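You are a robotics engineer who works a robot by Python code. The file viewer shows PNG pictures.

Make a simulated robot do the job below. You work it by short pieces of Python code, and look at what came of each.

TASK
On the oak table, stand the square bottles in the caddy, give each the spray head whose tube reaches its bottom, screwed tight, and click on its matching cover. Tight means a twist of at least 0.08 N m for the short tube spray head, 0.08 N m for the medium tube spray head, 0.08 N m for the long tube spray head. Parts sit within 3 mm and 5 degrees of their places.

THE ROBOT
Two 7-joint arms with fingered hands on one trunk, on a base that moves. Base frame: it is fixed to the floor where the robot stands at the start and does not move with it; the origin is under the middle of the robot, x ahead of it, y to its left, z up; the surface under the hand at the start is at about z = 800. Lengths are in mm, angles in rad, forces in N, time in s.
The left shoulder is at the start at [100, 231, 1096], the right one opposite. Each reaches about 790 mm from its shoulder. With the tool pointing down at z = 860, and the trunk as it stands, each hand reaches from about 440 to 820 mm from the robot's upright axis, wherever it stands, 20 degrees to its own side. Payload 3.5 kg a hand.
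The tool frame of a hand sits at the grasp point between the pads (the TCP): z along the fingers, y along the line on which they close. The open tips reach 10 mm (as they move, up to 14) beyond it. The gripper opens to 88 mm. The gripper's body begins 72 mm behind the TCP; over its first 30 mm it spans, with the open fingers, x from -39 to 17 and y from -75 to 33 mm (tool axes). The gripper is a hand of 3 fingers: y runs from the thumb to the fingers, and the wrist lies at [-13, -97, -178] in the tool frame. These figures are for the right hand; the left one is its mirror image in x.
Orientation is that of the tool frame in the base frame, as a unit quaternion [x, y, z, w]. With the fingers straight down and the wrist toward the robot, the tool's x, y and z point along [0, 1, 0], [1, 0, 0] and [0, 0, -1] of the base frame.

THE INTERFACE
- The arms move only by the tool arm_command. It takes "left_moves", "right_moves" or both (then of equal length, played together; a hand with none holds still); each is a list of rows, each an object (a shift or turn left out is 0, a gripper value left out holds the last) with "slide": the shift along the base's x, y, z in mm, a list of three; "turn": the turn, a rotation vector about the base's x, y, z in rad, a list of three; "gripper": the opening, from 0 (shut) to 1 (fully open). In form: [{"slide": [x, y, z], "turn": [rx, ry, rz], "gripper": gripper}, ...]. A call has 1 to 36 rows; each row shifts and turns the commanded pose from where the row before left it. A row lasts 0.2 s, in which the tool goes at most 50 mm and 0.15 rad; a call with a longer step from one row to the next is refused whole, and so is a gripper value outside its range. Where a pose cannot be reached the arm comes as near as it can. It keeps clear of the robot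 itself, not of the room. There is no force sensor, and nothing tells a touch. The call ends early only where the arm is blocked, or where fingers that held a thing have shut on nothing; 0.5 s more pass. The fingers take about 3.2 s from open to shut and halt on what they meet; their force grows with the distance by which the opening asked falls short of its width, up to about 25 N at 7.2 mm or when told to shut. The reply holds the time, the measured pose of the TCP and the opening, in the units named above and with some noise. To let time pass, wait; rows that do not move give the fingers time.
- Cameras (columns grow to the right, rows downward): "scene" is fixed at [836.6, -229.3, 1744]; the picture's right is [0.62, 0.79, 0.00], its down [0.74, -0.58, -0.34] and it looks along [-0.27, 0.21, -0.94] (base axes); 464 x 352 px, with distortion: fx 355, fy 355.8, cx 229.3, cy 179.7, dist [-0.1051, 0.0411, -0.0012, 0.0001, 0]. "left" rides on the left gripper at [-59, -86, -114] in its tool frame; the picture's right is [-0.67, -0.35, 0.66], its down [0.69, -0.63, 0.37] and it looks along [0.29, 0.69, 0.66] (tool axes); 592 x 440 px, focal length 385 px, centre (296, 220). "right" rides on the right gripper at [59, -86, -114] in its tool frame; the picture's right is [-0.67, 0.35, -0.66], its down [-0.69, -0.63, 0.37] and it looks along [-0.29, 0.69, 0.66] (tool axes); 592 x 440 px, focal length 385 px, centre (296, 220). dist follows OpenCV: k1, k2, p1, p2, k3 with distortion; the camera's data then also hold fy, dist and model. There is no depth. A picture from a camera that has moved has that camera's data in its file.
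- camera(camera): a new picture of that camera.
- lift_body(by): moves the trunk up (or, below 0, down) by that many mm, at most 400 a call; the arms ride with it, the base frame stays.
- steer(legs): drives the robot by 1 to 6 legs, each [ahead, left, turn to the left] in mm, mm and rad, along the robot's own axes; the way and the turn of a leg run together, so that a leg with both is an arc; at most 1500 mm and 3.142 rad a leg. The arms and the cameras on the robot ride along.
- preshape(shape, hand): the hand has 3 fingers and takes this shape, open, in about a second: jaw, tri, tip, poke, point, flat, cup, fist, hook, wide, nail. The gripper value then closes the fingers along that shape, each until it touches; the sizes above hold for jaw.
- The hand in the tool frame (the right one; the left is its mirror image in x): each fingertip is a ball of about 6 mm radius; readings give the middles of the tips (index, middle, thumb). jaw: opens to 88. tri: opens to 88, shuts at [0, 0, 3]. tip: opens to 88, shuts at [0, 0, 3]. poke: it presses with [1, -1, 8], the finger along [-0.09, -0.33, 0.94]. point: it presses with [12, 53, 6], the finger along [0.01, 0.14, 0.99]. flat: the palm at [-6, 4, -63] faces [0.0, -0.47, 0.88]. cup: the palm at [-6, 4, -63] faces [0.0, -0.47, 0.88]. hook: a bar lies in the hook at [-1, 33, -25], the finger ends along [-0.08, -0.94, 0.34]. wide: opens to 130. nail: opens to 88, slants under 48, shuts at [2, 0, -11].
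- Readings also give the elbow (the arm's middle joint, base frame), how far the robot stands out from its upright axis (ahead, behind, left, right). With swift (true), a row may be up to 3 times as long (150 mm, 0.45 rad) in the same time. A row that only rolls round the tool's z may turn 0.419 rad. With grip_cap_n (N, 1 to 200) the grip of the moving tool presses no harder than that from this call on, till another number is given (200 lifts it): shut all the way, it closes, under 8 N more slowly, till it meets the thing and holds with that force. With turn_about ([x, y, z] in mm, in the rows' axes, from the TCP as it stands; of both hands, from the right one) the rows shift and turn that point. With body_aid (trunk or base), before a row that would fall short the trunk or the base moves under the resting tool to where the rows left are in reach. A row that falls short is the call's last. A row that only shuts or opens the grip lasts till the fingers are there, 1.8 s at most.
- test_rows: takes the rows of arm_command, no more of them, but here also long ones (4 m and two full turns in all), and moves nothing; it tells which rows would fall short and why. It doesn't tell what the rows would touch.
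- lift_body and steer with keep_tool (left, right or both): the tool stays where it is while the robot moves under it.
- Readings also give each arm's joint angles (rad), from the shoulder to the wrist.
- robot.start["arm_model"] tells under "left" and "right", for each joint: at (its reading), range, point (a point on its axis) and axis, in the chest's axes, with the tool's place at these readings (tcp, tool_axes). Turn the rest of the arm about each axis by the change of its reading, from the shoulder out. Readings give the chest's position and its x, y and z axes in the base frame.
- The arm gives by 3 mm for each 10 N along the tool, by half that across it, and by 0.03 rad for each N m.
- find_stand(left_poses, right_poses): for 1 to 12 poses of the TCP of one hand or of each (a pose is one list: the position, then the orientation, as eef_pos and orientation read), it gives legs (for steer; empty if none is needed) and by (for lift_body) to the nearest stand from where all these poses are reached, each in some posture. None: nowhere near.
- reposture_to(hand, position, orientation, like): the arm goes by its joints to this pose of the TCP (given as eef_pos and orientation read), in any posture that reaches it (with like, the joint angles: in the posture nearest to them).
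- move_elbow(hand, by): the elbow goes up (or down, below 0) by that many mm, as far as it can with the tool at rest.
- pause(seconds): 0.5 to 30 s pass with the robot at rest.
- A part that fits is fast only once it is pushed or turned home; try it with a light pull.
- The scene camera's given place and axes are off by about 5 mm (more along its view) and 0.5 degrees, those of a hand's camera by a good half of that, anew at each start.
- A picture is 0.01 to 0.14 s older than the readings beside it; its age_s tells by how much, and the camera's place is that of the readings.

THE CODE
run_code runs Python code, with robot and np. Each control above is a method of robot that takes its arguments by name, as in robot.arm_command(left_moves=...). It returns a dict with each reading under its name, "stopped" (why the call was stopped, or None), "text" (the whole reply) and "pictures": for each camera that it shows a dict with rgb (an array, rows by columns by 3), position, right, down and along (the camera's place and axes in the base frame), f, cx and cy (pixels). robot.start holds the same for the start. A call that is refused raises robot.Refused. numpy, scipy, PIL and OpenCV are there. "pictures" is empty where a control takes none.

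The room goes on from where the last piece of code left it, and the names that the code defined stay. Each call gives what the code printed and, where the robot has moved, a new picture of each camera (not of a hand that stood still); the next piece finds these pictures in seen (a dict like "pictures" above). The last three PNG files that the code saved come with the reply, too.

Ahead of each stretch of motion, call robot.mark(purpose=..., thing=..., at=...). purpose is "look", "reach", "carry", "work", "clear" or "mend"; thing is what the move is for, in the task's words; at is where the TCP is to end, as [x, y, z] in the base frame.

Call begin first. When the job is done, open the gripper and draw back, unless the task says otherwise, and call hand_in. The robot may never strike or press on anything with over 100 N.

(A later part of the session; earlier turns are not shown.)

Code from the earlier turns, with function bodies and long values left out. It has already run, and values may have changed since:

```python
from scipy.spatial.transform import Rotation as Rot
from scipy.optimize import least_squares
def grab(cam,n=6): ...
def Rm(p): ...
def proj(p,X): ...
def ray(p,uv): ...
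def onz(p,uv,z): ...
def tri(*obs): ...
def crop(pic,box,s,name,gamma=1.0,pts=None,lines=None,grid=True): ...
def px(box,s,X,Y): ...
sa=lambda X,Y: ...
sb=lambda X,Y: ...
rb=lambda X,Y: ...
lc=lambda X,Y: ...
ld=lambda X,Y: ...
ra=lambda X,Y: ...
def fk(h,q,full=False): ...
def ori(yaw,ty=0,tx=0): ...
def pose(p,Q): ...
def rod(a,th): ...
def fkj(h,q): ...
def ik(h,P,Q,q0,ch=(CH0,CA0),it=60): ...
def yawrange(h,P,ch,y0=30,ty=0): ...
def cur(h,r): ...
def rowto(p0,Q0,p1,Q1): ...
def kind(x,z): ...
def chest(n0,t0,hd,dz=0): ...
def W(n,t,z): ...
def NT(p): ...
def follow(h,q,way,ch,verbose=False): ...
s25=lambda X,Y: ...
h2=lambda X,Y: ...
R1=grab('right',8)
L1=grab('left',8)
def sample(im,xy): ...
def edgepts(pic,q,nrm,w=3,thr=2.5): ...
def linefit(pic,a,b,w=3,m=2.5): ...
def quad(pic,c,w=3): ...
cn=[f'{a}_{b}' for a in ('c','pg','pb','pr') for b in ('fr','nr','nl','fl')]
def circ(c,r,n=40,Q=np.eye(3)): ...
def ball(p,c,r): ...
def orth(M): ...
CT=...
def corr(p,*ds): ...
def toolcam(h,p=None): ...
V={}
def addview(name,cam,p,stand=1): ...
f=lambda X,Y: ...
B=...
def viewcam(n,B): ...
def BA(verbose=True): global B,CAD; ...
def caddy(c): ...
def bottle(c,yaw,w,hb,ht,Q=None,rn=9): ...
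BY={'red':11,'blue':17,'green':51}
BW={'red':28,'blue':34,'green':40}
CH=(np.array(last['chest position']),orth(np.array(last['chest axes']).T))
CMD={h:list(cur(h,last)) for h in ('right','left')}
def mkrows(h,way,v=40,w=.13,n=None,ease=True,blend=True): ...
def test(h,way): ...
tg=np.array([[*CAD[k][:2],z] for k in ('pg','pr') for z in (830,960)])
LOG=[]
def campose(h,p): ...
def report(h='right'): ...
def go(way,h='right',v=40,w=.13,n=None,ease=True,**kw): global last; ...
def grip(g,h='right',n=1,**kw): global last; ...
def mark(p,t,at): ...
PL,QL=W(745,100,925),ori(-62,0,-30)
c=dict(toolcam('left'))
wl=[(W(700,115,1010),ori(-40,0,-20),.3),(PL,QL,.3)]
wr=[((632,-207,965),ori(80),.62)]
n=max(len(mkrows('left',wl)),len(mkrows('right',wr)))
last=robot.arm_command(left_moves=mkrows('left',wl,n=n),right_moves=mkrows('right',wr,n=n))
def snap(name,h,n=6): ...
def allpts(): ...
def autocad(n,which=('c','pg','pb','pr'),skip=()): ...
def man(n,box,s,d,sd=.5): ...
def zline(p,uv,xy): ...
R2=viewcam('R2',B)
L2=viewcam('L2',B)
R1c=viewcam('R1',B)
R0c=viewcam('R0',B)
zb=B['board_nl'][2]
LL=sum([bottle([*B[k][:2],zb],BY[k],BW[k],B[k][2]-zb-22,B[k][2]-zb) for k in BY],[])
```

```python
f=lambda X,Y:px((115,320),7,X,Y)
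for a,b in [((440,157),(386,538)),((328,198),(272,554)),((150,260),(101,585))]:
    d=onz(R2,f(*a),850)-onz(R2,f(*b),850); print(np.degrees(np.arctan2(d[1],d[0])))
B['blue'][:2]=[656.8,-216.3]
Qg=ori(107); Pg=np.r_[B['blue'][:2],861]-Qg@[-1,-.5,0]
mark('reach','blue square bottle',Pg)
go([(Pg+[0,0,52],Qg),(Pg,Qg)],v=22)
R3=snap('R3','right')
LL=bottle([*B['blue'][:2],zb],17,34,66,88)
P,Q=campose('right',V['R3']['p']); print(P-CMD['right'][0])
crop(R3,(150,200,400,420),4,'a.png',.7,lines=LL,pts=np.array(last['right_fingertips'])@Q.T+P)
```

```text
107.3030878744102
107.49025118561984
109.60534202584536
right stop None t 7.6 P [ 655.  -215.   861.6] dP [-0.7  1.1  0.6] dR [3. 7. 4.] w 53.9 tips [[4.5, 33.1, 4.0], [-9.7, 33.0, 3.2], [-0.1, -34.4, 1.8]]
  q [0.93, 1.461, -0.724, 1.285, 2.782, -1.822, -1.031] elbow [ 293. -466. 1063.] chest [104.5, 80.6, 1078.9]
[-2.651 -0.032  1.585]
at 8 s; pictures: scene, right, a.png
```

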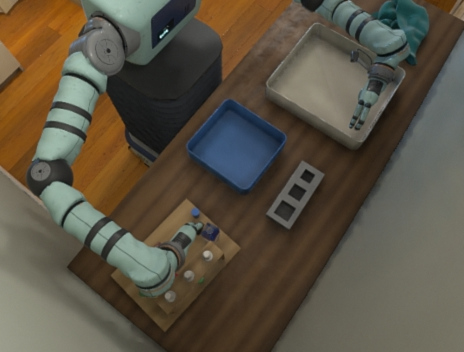

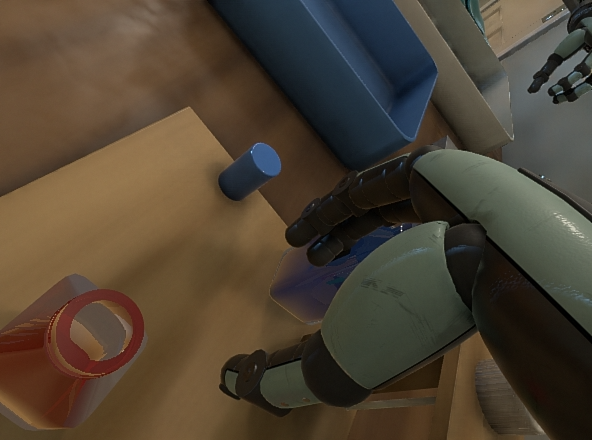

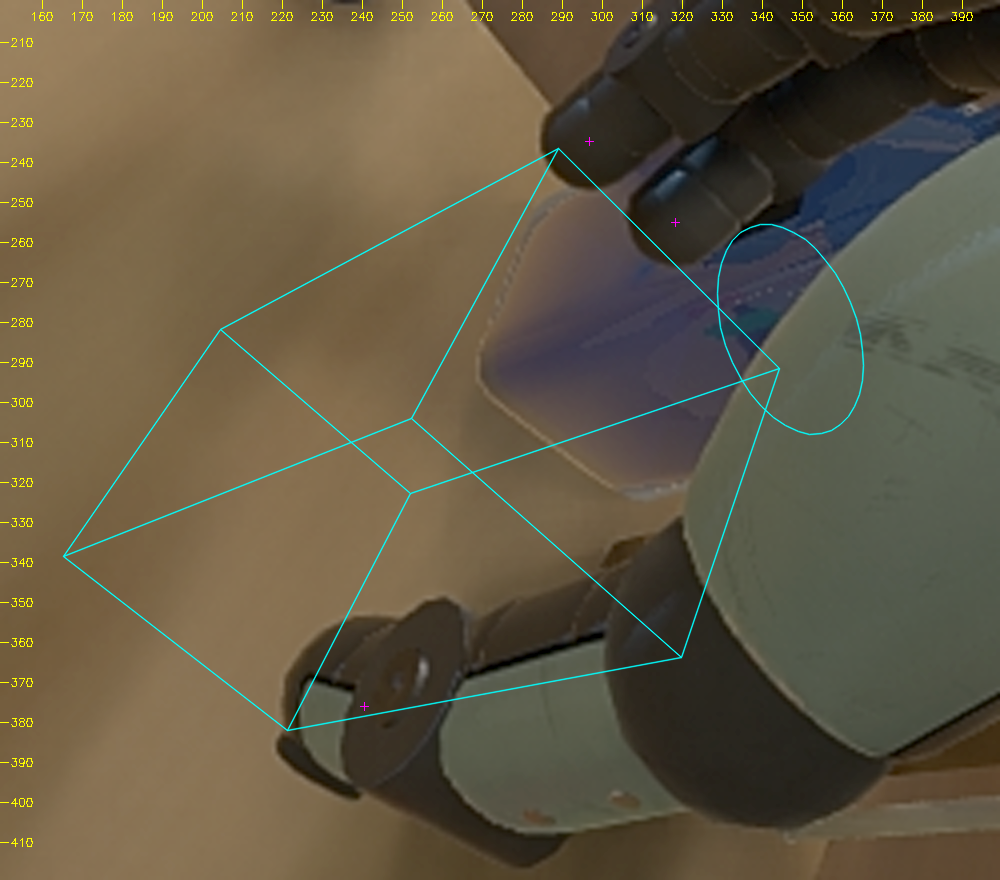

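```python
s3=corr(grab('scene',8),B['scene']); L3=snap('L3','left')
crop(s3,(160,195,250,285),11,'a.png',.7,pts=allpts())
crop(L3,(390,0,550,130),7,'b.png',.7,pts=allpts())
crop(R3,(0,0,592,440),2,'c.png',.7,pts=allpts())
print(last['text'])
CMDs=CMD['right']; CMD['right']=[np.array([632,-207,965.]),ori(80)]
for r in mkrows('right',[(Pg+[0,0,52],Qg),(Pg,Qg)],v=22): print(np.round(r['slide'],1),np.round(r['turn'],3))
CMD['right']=CMDs
```

```text
time: 7.6
left_eef_pos: [686.2, 303.3, 924.5]
left_orientation: [0.938, 0.234, 0.063, 0.249]
left_gripper_width: 26.6
left_shape: jaw
left_fingertips: [[-5.2, 18.1, 3.5], [8.5, 19.0, 2.8], [0.3, -20.0, 1.8]]
left_joint angles: [1.267, 0.59, -0.492, 1.047, 2.224, -1.325, -0.66]
left_elbow: [332.7, 483.5, 976.1]
right_eef_pos: [655.0, -215.0, 861.6]
right_orientation: [-0.15, 0.989, 0.002, -0.003]
right_gripper_width: 53.9
right_shape: jaw
right_fingertips: [[4.5, 33.1, 4.0], [-9.7, 33.0, 3.2], [-0.1, -34.4, 1.8]]
right_joint angles: [0.93, 1.461, -0.724, 1.285, 2.782, -1.822, -1.031]
right_elbow: [411.4, -365.6, 1062.6]
right joints allow a turn about the tool's z of: [1.222, -0.349]
trunk travel left (down, up): [-161.0, 294.0]
robot x, y, heading: [60.0, 68.4, 0.276]
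stands out: [695.0, 253.0, 400.0, 589.0]
chest position: [104.5, 80.6, 1078.9]
chest axes: [[0.9373, 0.262, -0.2297], [-0.2689, 0.9632, 0.0012], [0.2216, 0.0606, 0.9733]]
[ 2.4 -0.9 -5.4] [0.    0.    0.049]
[  4.9  -1.9 -10.7] [0.    0.    0.097]
[  6.1  -2.4 -13.4] [0.    0.    0.122]
[  6.1  -2.4 -13.4] [0.    0.    0.122]
[  4.1  -1.6 -15.8] [0.    0.    0.082]
[  0.    0.  -20.6] [0. 0. 0.]
[  0.    0.  -16.5] [0. 0. 0.]
[ 0.   0.  -8.2] [0. 0. 0.]
at 8 s; pictures: a.png, b.png, c.png
```

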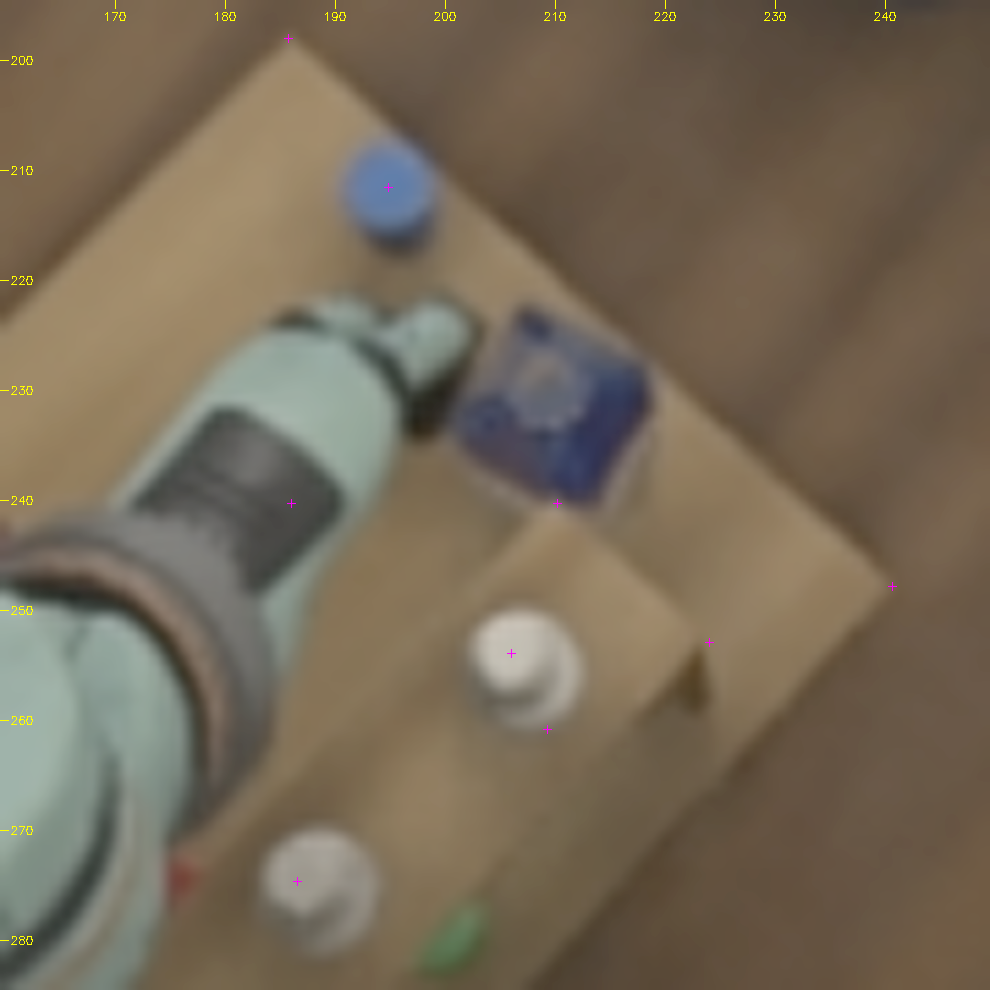

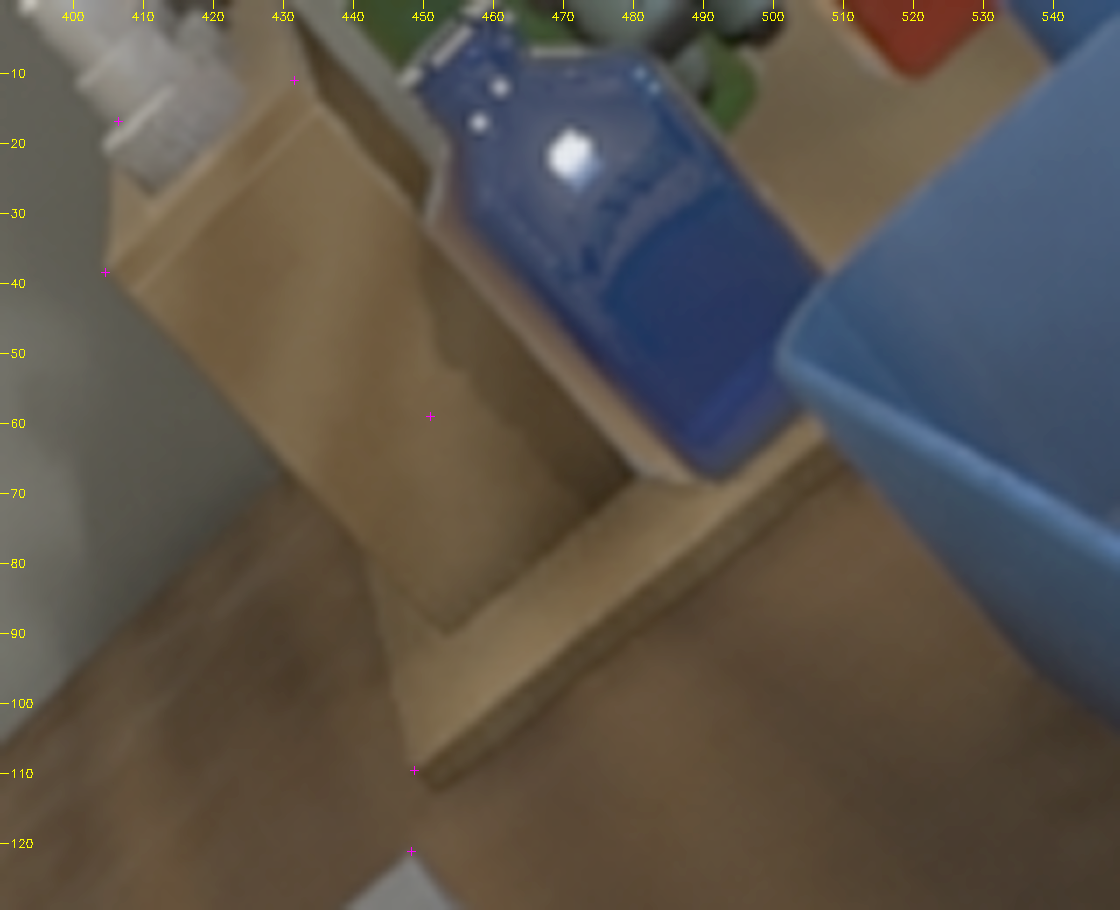

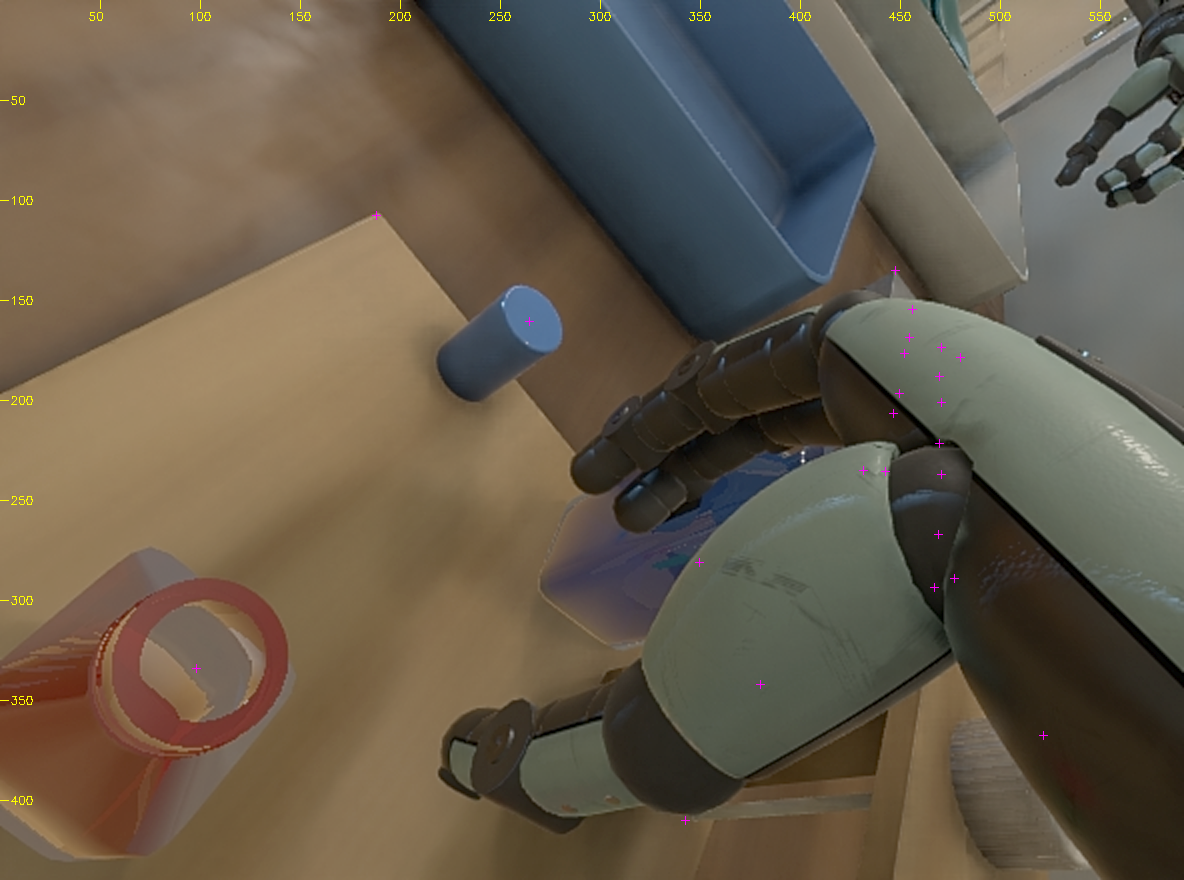

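```python
for v in V.values():
    if 'blue' in v['obs']: v['obs']['blue_old']=v['obs'].pop('blue')
B['blue_old']=B.pop('blue')
nb=onz(s3,px((160,195),11,547,392),894.5); print(nb)
print(tri((s3,px((160,195),11,547,392)),(L3,px((390,0),7,440,42))))
LL=bottle([*nb[:2],zb],24,34,66,88)
crop(s3,(190,212,230,252),20,'a.png',.7,lines=LL)
crop(L3,(430,0,530,90),9,'b.png',.7,lines=LL)
crop(R3,(250,190,450,350),5,'c.png',.7,lines=LL)
```

```text
[ 671.693 -158.25   894.5  ]
(array([ 671.55 , -158.407,  895.642]), [array([-0.12, -0.1 ]), array([-0.22,  0.29])])
at 8 s; pictures: a.png, b.png, c.png
```

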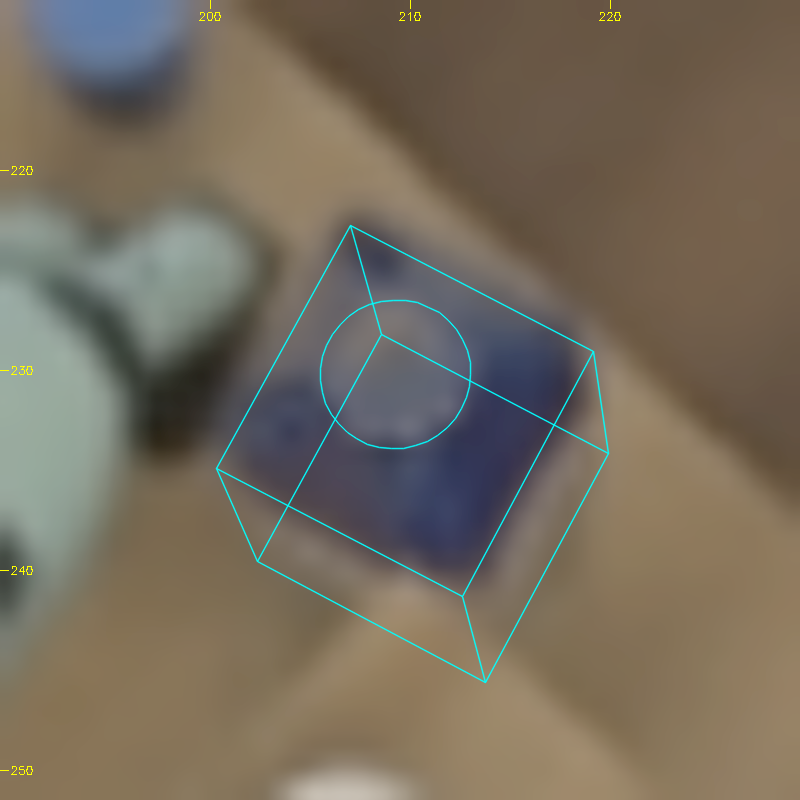

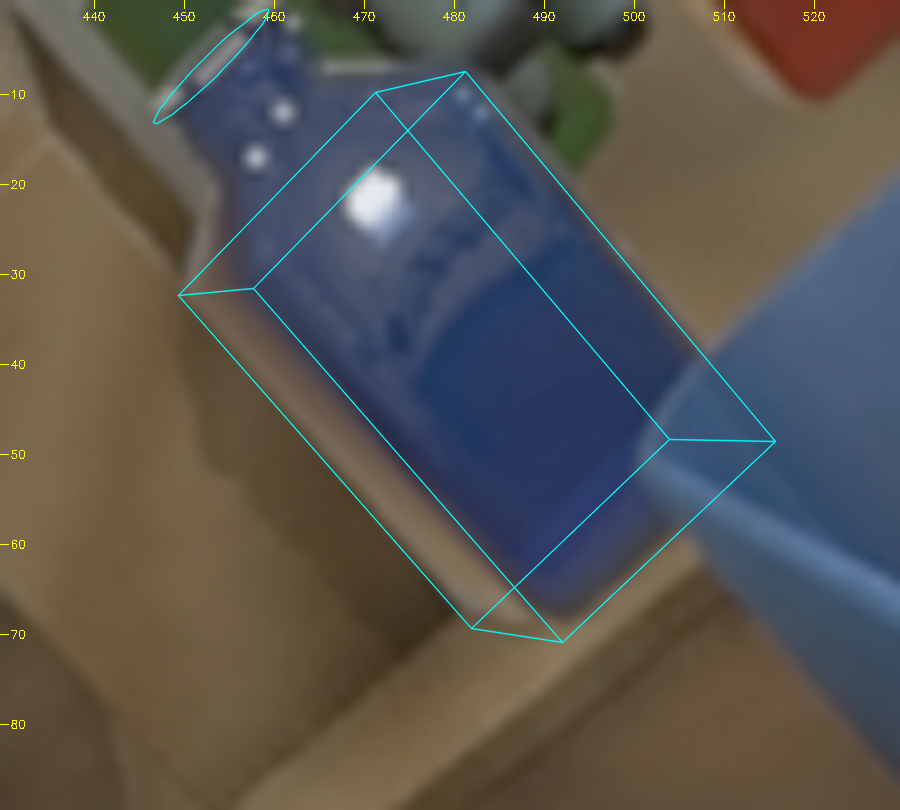

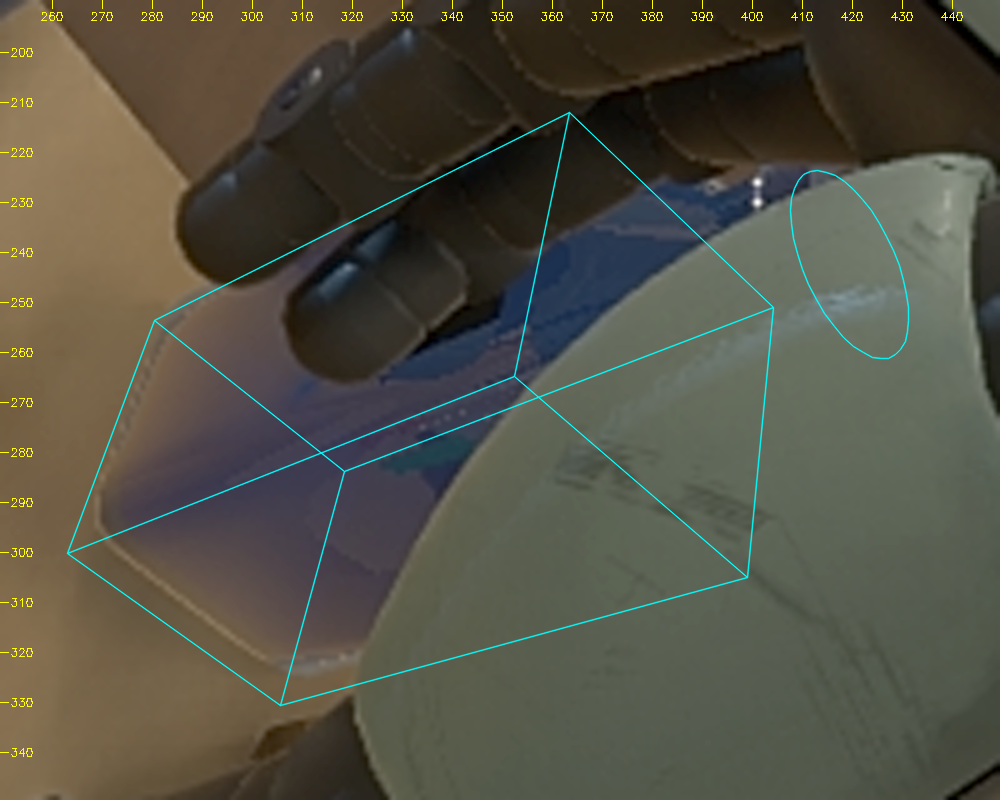

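```python
nb=np.array([671.5,-157.3]); Qg=ori(24); Pg=np.r_[nb,861]-Qg@[-1.5,-.5,0]
P=CMD['right'][0]
w_=[(P+[-6,-4,8],ori(107)),(P+[-10,-3,60],ori(100)),((645,-175,945),ori(50)),(Pg+[0,0,65],Qg)]
print(test('right',w_))
mark('mend','blue square bottle',Pg)
go(w_,v=25)
R4=snap('R4','right'); P,Q=campose('right',V['R4']['p']); print(P-CMD['right'][0])
LL=bottle([*nb[:2],zb],24,34,66,88)
crop(R4,(80,220,380,440),4,'a.png',.7,lines=LL,pts=allpts())
```

```text
every row is in reach
right stop None t 10.9 P [ 671.  -156.7  928.9] dP [-0.3 -1.   2.9] dR [ 3.  1. -3.] w 53.9 tips [[4.5, 33.1, 4.0], [-9.7, 33.0, 3.2], [-0.1, -34.4, 1.8]]
  q [0.935, 1.758, -0.716, 1.965, 1.721, -1.016, 0.778] elbow [ 237. -478. 1139.] chest [104.1, 80.8, 1079.0]
[-0.353 -1.401  2.027]
at 11 s; pictures: scene, right, a.png
```

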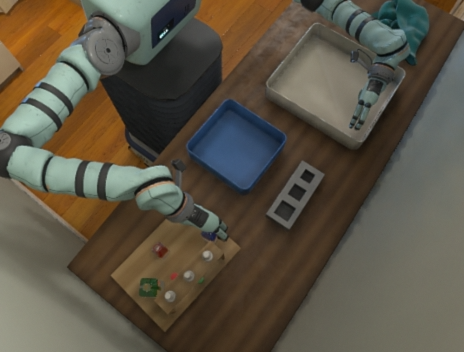

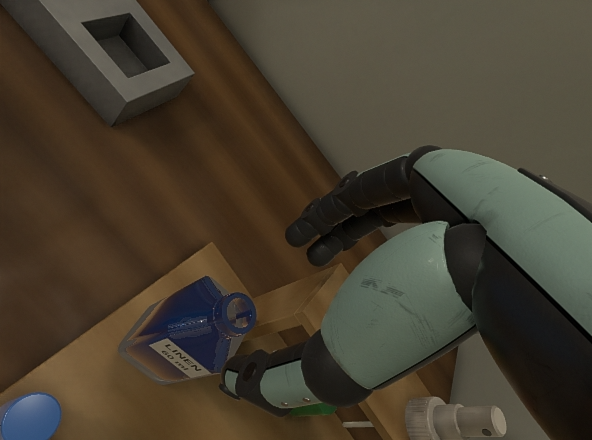

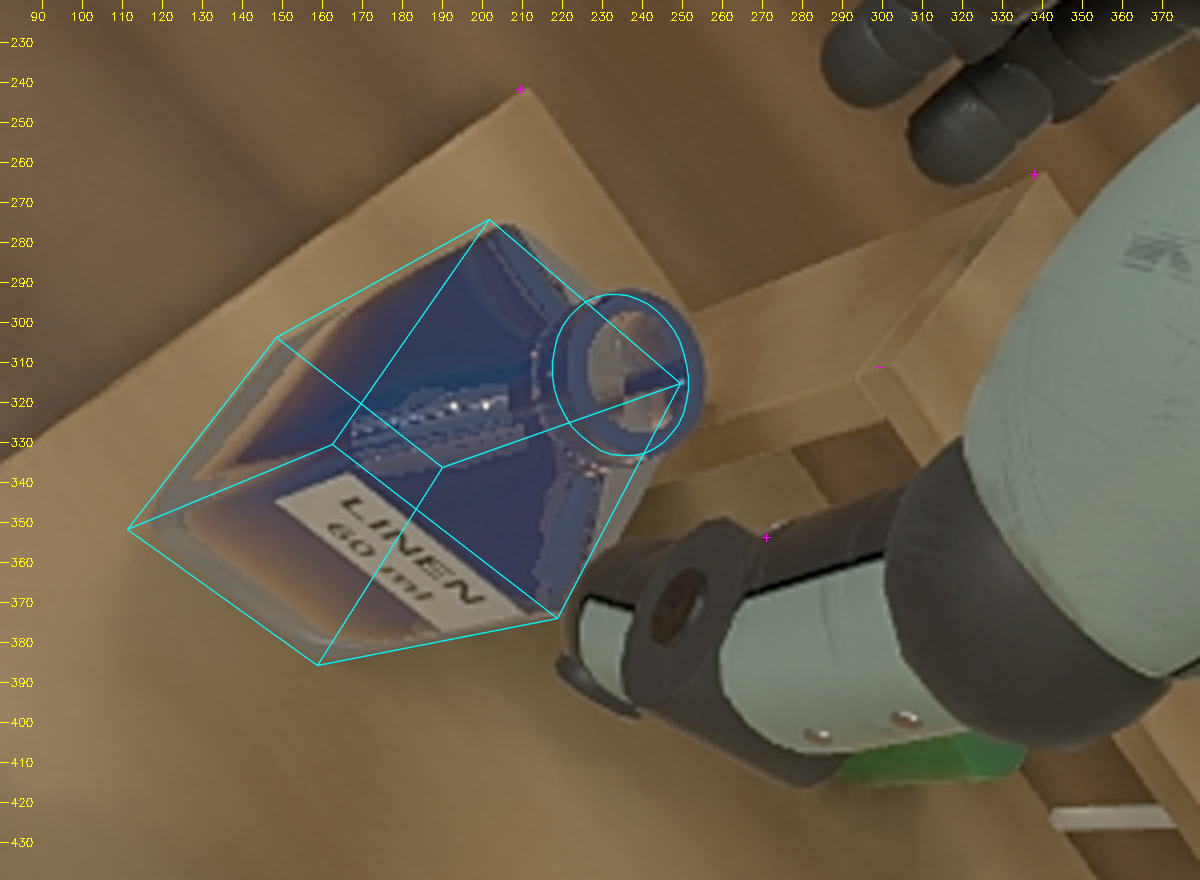

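```python
VS=[.7,1.5]
autocad('R4',('pg',)); 
p=viewcam('R4',B)
def corner(p,a,c,b,w=4):
    l1=linefit(p,a,c,w); l2=linefit(p,c,b,w)
    x=np.cross(np.cross(np.r_[l1[0],1],np.r_[l1[1],1]),np.cross(np.r_[l2[0],1],np.r_[l2[1],1])); return x[:2]/x[2]
u=proj(p,[CAD['c_nr']*.7+CAD['c_nl']*.3,CAD['c_nr'],CAD['c_fr'],CAD['c_fr']*.7+CAD['c_fl']*.3])
V['R4']['obs']['c_nr']=(corner(p,*u[:3]),.4); V['R4']['obs']['c_fr']=(corner(p,*u[1:]),.4)
B['blue']=np.r_[nb,894.5]
man('R4',(80,220),4,{'board_fl':(528,86),'rack_fl':(1044,171),'blue':(636,373)},.6)
man('R3',(0,0),2,{'board_nl':(379,211),'bluecov':(532,319),'red':(200,667)},.8)
man('L3',(390,0),7,{'blue':(440,42)},.7); autocad('L3')
V['sc']['obs']['blue']=(px((160,195),11,547,392),.5)
BA()
R4=viewcam('R4',B); f=lambda X,Y:px((80,220),4,X,Y)
for a,b in [((347,472),(533,614)),((275,499),(441,631))]:
    l=linefit(R4,f(*a),f(*b),2); d=onz(R4,l[0],850)-onz(R4,l[1],850); print(np.degrees(np.arctan2(d[1],d[0]))-90)
def truepose(n):
    v=V[n]; h=v['cam']; p=viewcam(n,B); tc=corr(toolcam(h),B[h]); Q=Rm(p).T@Rm(tc); return p['position']-Q@tc['position'],Q
for n in ('R2','R3','R4'):
    P,Q=truepose(n); print(n,'true-cmd',P-V[n]['cmd'][0],'read-cmd',cur('right',V[n]['last'])[0]-V[n]['cmd'][0],'cam-cmd',campose('right',V[n]['p'])[0]-V[n]['cmd'][0],Rot.from_matrix(Q@V[n]['cmd'][1].T).as_rotvec())
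```

```text
sc rms 0.21 [] {}
R0 rms 0.21 [ 0.2 -0.1  0.2 -0.1 -0.4 -0.3] {}
L0 rms 0.23 [ 0.1  0.3 -0.2  0.5 -0.4 -0.3] {}
R1 rms 0.2 [ 0.3 -0.  -0.1 -0.6 -0.7  0.5] {}
L1 rms 0.16 [ 0.1  0.1  0.   0.3 -0.1  0. ] {}
R2 rms 0.19 [ 0.3  0.   0.3  0.8 -0.7 -0.8] {}
L2 rms 0.22 [-0.2 -0.1  0.1 -0.3  0.4  0.4] {}
R3 rms 0.25 [-0.3  0.4  0.2  0.5  0.3  0.3] {}
L3 rms 0.23 [-0.2 -0.1  0.  -0.3  0.2 -0.2] {}
R4 rms 0.2 [-0.6  0.1 -0.5 -0.2  0.9  0.2] {}
scene [ 2.8 -0.7 14.1  6.1  0.3 -5.9] +- [3.3 3.4 1.9 3.8 3.5 2.5]
right [-1.  -0.8  2.  -0.5 -7.  -0.8] +- [0.6 0.6 0.9 2.  1.7 1.7]
left [-0.1  1.  -0.9  2.6 -0.9 -0.4] +- [0.6 0.6 1.1 2.2 1.7 1.6]
st [-0.8 -0.4  0.1] +- [0.9 1.2 1.4]
cad [724.2  86.4  16.6 831.7  72.1 184.1 -56.1   5.   60.   43.1  37.   30.9] +- [0.6 0.6 0.1 0.6 0.2 0.4 0.2 0.1 0.2 0.1 0.1 0.1]
board_nl [ 544.8 -148.   806.7] +- [0.7 0.6 0.8]
board_nr [ 589.3 -423.9  806.7] +- [1.3 1.2 0.8]
board_fl [ 741.9 -115.8  806.7] +- [0.7 0.6 0.8]
bluecov [ 598.9 -153.8  839.5] +- [0.6 0.6 0.9]
h1 [ 719.9 -200.4  950.3] +- [0.9 0.7 0.9]
h2 [ 729.2 -260.1  950.3] +- [1.2 0.9 0.9]
h3 [ 738.7 -318.9  950.3] +- [1.2 0.9 0.9]
red [ 625.2 -282.8  878.5] +- [0.7 0.8 1.3]
green [ 689.1 -350.3  911. ] +- [1.3 1.  1.5]
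rack_fl [ 737.5 -165.1  907.4] +- [0.7 0.6 0.7]
rack_nl [ 694.4 -172.2  907.4] +- [0.6 0.6 0.7]
rack_nr [ 722.6 -353.2  907.4] +- [1.2 1.  0.7]
rack_fr [ 765.8 -347.   907.4] +- [1.2 1.  0.7]
tube1 [ 721.7 -200.9  835.8] +- [1.2 0.8 1.4]
blue_old [ 656.2 -216.6  895.3] +- [1.  0.7 1.4]
blue [ 670.9 -157.7  895.7] +- [0.8 0.7 0.9]
23.169447711875506
23.09944829439182
R2 true-cmd [-0.927 -0.695  1.457] read-cmd [-0.4  0.   1.7] cam-cmd [-1.379 -0.819  1.415] [ 0.003  0.003 -0.002]
R3 true-cmd [-2.424 -0.275  1.05 ] read-cmd [-0.698  1.114  0.6  ] cam-cmd [-2.651 -0.032  1.585] [0.001 0.006 0.005]
R4 true-cmd [-1.152 -1.123  1.813] read-cmd [-0.347 -0.974  2.9  ] cam-cmd [-0.353 -1.401  2.027] [ 0.001  0.002 -0.004]
at 11 s; pictures: none, as the robot has not moved
```

```python
CMD['right'][0]=CMD['right'][0]+[-1.2,-.6,1.5]; CMD['right'][1]=Rot.from_rotvec([.002,.003,0]).as_matrix()@CMD['right'][1]
Qg=ori(23.3); Pg=np.r_[B['blue'][:2],862]-Qg@[-1.5,-.5,0]
mark('reach','blue square bottle',Pg)
go([(Pg,Qg)],v=22)
R5=snap('R5','right'); P,Q=campose('right',V['R5']['p']); print(P-CMD['right'][0])
zb=806.5
LL=bottle([*B['blue'][:2],zb],23.2,34,66,89)
crop(R5,(150,200,400,420),4,'a.png',.7,lines=LL,pts=np.array(last['right_fingertips'])@Q.T+P)
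```

```text
right stop None t 12.4 P [ 670.3 -154.7  863.3] dP [-0.4  1.4  1.3] dR [ 2.  3. -1.] w 53.9 tips [[4.5, 33.1, 4.0], [-9.7, 33.0, 3.2], [-0.1, -34.4, 1.8]]
  q [0.831, 1.677, -0.764, 1.963, 1.499, -0.895, 0.838] elbow [ 249. -481. 1108.] chest [104.0, 80.8, 1079.0]
[-1.588  0.076  1.659]
at 12 s; pictures: scene, right, a.png
```

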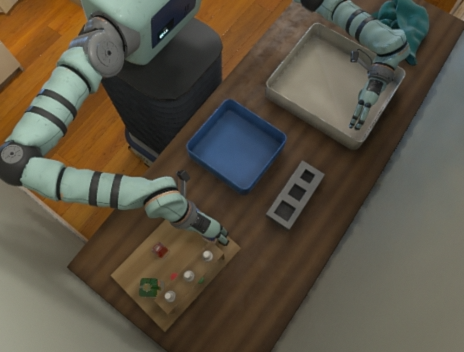

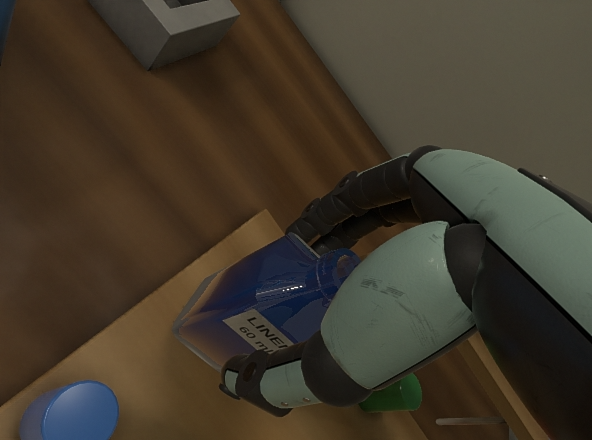

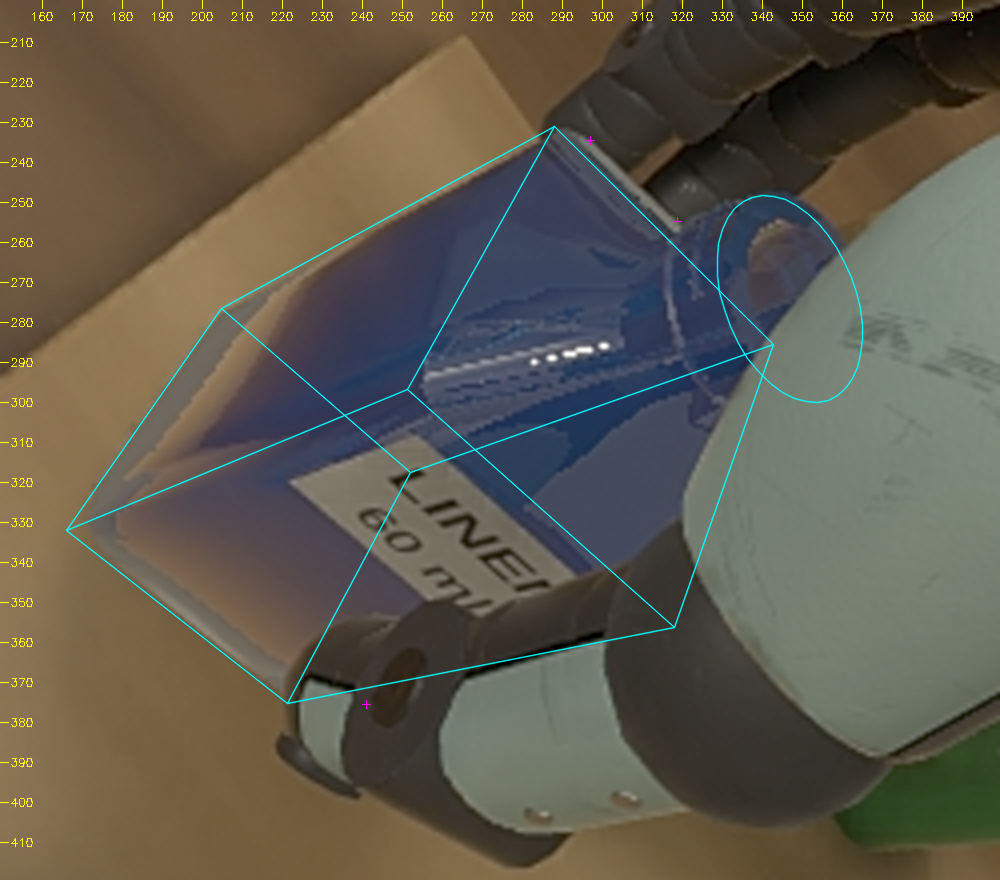

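```python
grip(0,grip_cap_n=14)
R6=snap('R6','right'); P,Q=campose('right',V['R6']['p']); print(P-CMD['right'][0])
crop(R6,(150,200,400,420),4,'a.png',.7,lines=LL,pts=np.array(last['right_fingertips'])@Q.T+P)
L6=snap('L6','left'); crop(L6,(430,0,530,90),9,'b.png',.7,lines=LL)
```

```text
right stop None t 14.3 P [ 670.9 -156.1  862.9] dP [0.2 0.  0.9] dR [ 2.  3. -1.] w 30.5 tips [[5.1, 19.6, 2.7], [-8.8, 20.8, 2.8], [-0.2, -23.4, 2.3]]
  q [0.829, 1.679, -0.764, 1.963, 1.499, -0.894, 0.838] elbow [ 247. -479. 1106.] chest [104.1, 80.8, 1079.0]
[-1.772 -0.468  1.781]
at 14 s; pictures: scene, right, a.png, b.png
```

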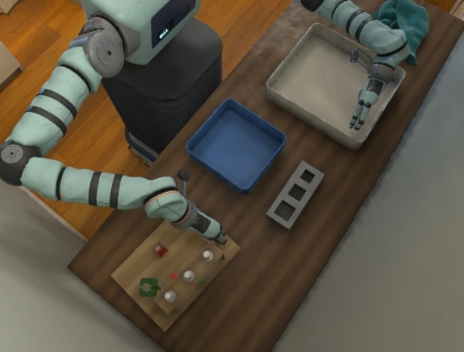

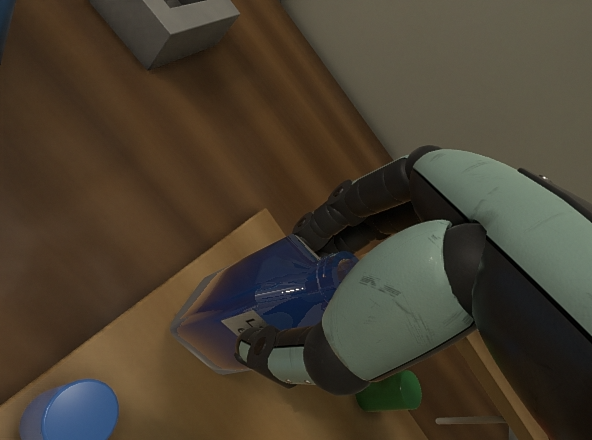

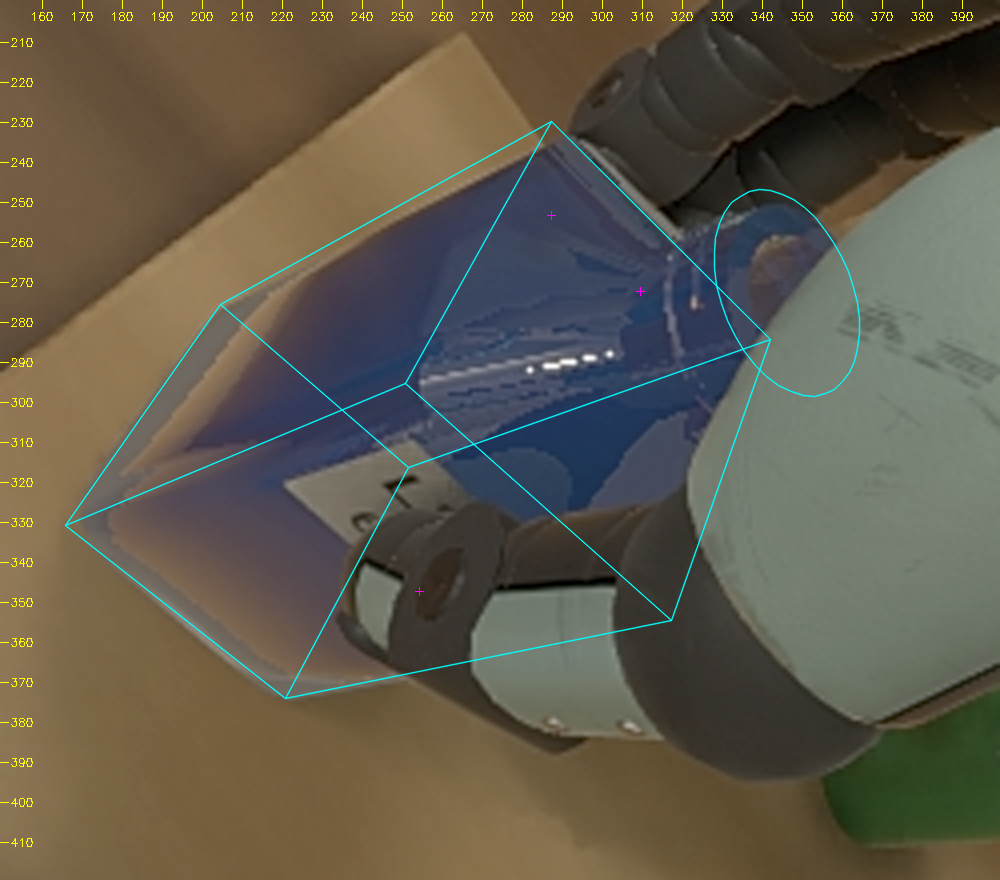

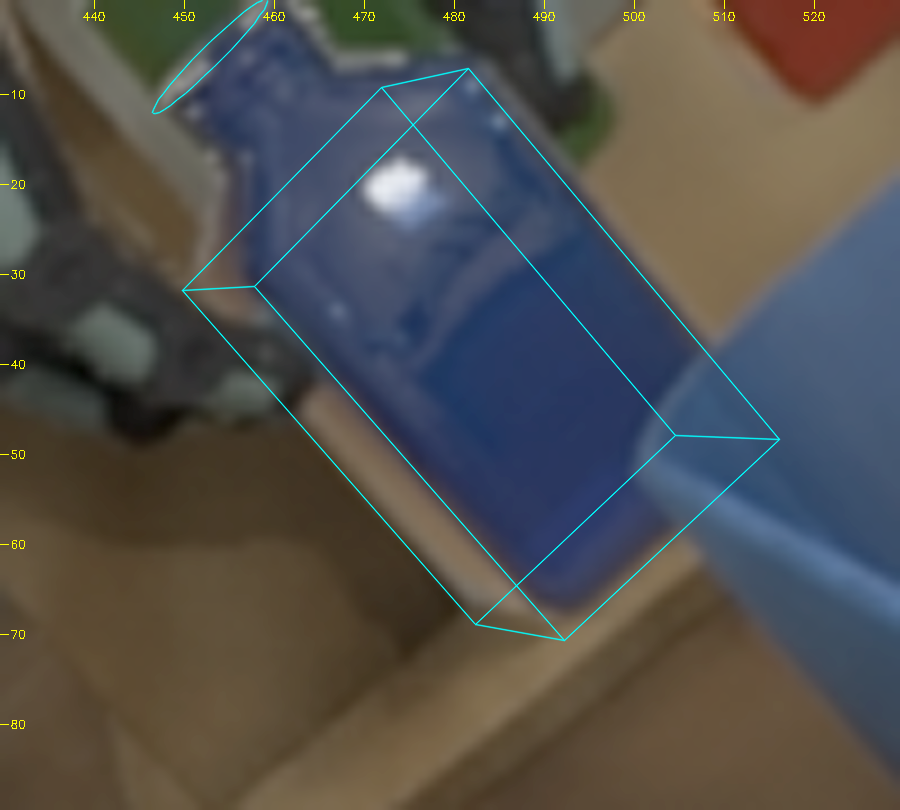

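```python
P=CMD['right'][0]; inh=np.array([-1.5,-1.5,56.5]); CY=B['cad'][2]; Qp=ori(CY)
Pp=CAD['pb']+[0,0,7]-Qp@inh
w_=[(P+[-2,4,22],Qg),(P+[8,45,48],Qg),(Pp+[-6,-30,16],Qp),(Pp,Qp)]
print(test('right',w_))
mark('carry','blue square bottle',Pp-[0,0,31])
go(w_,v=35)
def views(tag,LL,boxR=(150,200,400,420),boxL=(360,80,500,230),sR=4,sL=6):
    global Rv,Lv
    Rv=snap('R'+tag,'right'); Lv=snap('L'+tag,'left'); print('cam-cmd',campose('right',V['R'+tag]['p'])[0]-CMD['right'][0])
    crop(Rv,boxR,sR,'a.png',.7,lines=LL,pts=allpts()); crop(Lv,boxL,sL,'b.png',.7,lines=LL,pts=allpts())
views('7',bottle(CAD['pb']+[0,0,7],CY,34,66,89),boxR=(90,190,390,440))
```

```text
every row is in reach
right stop None t 17.2 P [723.5  91.  895.7] dP [-0.3 -2.   0.5] dR [ 4. -1. -0.] w 30.0 tips [[5.1, 19.6, 2.7], [-8.8, 20.8, 2.8], [-0.2, -23.4, 2.3]]
  q [1.424, 0.927, -0.993, 1.634, 1.377, -1.566, 1.461] elbow [ 434. -347. 1047.] chest [104.6, 82.6, 1078.2]
cam-cmd [ 0.374 -2.689  0.473]
at 17 s; pictures: scene, right, a.png, b.png
```

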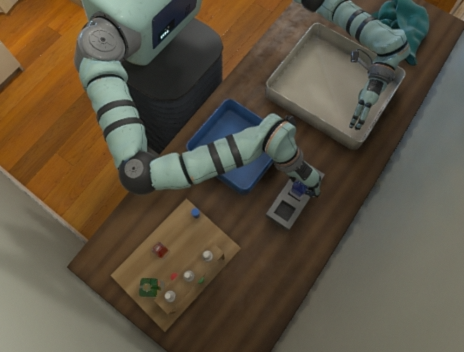

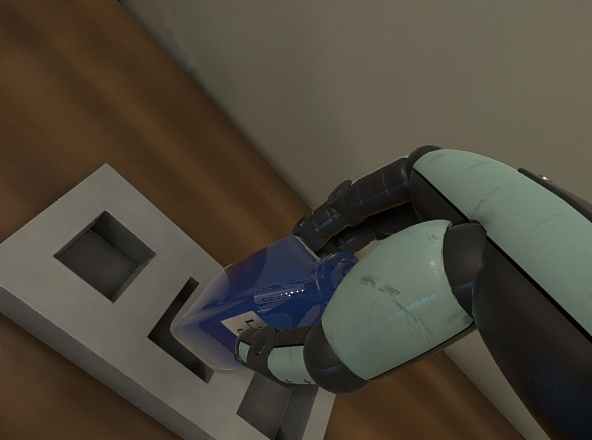

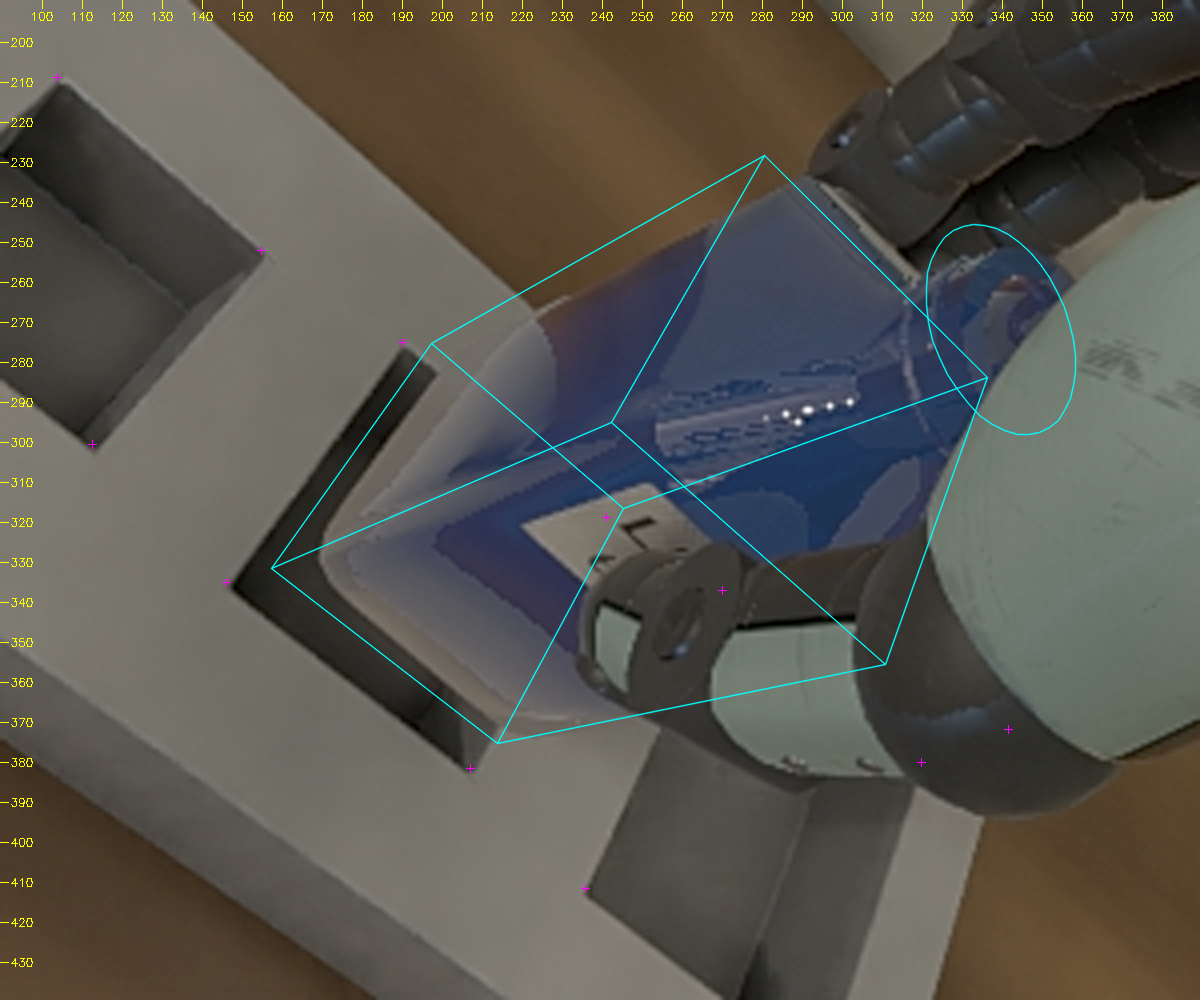

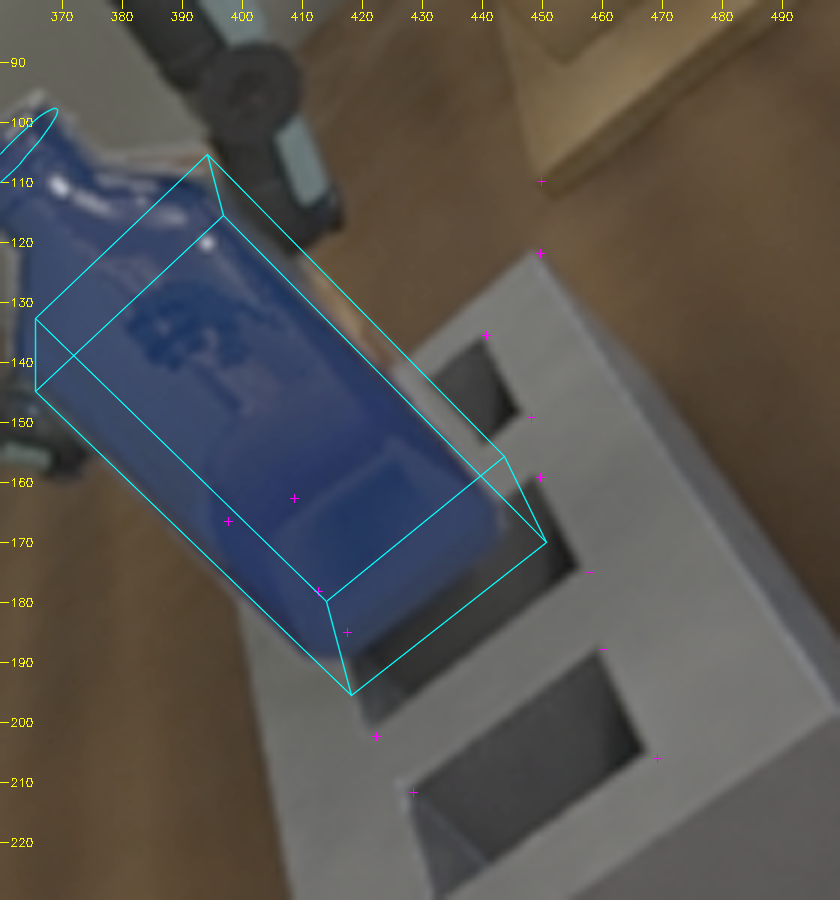

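```python
def cadsamples():
    X=[];D=[];N=[]
    for a in ('c','pg','pb','pr'):
        c=[CAD[a+'_'+b] for b in ('fr','nr','nl','fl')]
        for i in range(4):
            A_,B_=c[i],c[(i+1)%4]; L=np.linalg.norm(B_-A_); u=(B_-A_)/L; o=(A_+B_)/2-CAD[a]; o/=np.linalg.norm(o)
            for t in np.arange(3,L-2.9,2.5): X.append(A_+u*t); D.append(u); N.append(-o if a=='c' else o)
    return np.array(X),np.array(D),np.array(N)
def loc(n,verbose=True):
    X,D,N=cadsamples(); B['v_'+n]=np.zeros(6); base=viewcam(n,B); d=np.zeros(6)
    for w in (5,3,2):
        p=corr(base,d); q=proj(p,X); t=proj(p,X+D)-q; t/=np.linalg.norm(t,axis=1)[:,None]; nr=np.c_[-t[:,1],t[:,0]]
        nr*=np.sign(((proj(p,X+N)-q)*nr).sum(1))[:,None]
        e,ok,_=edgepts(p,q,nr,w); a=sample(p['rgb'],e+nr*2.5); b=sample(p['rgb'],e-nr*2.5)
        ok&=((a.max(1)-a.min(1))<.22*a.max(1))&(a.sum(1)>b.sum(1)*1.12)&(((X-p['position'])@p['along'])>20)
        if ok.sum()<15: print('few',ok.sum()); return base
        ok&=a.sum(1)>.75*np.median(a.sum(1)[ok])
        def res(x):
            r=((proj(corr(base,x),X[ok])-e[ok])*nr[ok]).sum(1); s=w/6
            return np.r_[np.sign(r)*s*np.sqrt(np.log1p((r/s)**2))/.6,x/np.repeat([.8,1.5],3)]
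        s=least_squares(res,d); d=s.x
    B['v_'+n]=d; r=((proj(corr(base,d),X[ok])-e[ok])*nr[ok]).sum(1)
    if verbose: print('loc',n,ok.sum(),'med',np.median(np.abs(r)).round(2),d.round(1))
    return viewcam(n,B)
def locpts(n,obs,sd=.5):
    B['v_'+n]=np.zeros(6); base=viewcam(n,B)
    X=[(CAD[k] if k in CAD else B[k]) for k in obs]
    s=least_squares(lambda x:np.r_[(proj(corr(base,x),X)-np.array(list(obs.values()))).ravel()/sd,x/np.repeat([.8,1.5],3)],np.zeros(6))
    B['v_'+n]=s.x; print('locpts',n,s.x.round(1),(s.fun[:-6]*sd).round(1)); return viewcam(n,B)
Rv=loc('R7'); Lv=loc('L7')
R5=locpts('R5',{'board_fl':px((150,200),4,465,34)}); R5=loc('R5')
P5,Q5=truepose('R5'); print('inhand before close',Q5.T@(np.r_[B['blue'][:2],zb]-P5))
P7,Q7=truepose('R7'); print('true-cmd',P7-CMD['right'][0],Rot.from_matrix(Q7@Qp.T).as_rotvec())
ih=Q5.T@(np.r_[B['blue'][:2],zb]-P5)+[0,-1.0,0]
c=P7+Q7@ih; print('bottom-pocket',NT(c-CAD['pb']))
LL=bottle(c,CY,34,66,89)
crop(Rv,(90,190,390,440),4,'a.png',.7,lines=LL,pts=allpts()); crop(Lv,(340,80,480,230),6,'b.png',.7,lines=LL,pts=allpts())
```

```text
loc R7 207 med 0.19 [ 0.1 -0.4 -0.8 -1.6  0.6  0.1]
loc L7 270 med 0.13 [ 0.8  0.1  0.   0.9 -0.9 -0.3]
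locpts R5 [-0.3 -0.  -0.  -0.   0.2  0. ] [-0.1 -0. ]
loc R5 44 med 0.09 [-0.1  0.6 -0.1  0.3  0.   0.1]
inhand before close [-2.204  1.493 56.921]
true-cmd [ 0.121 -2.143  1.207] [ 0.005 -0.002 -0.001]
bottom-pocket [ 1.701 -2.549  7.78 ]
at 17 s; pictures: a.png, b.png
```

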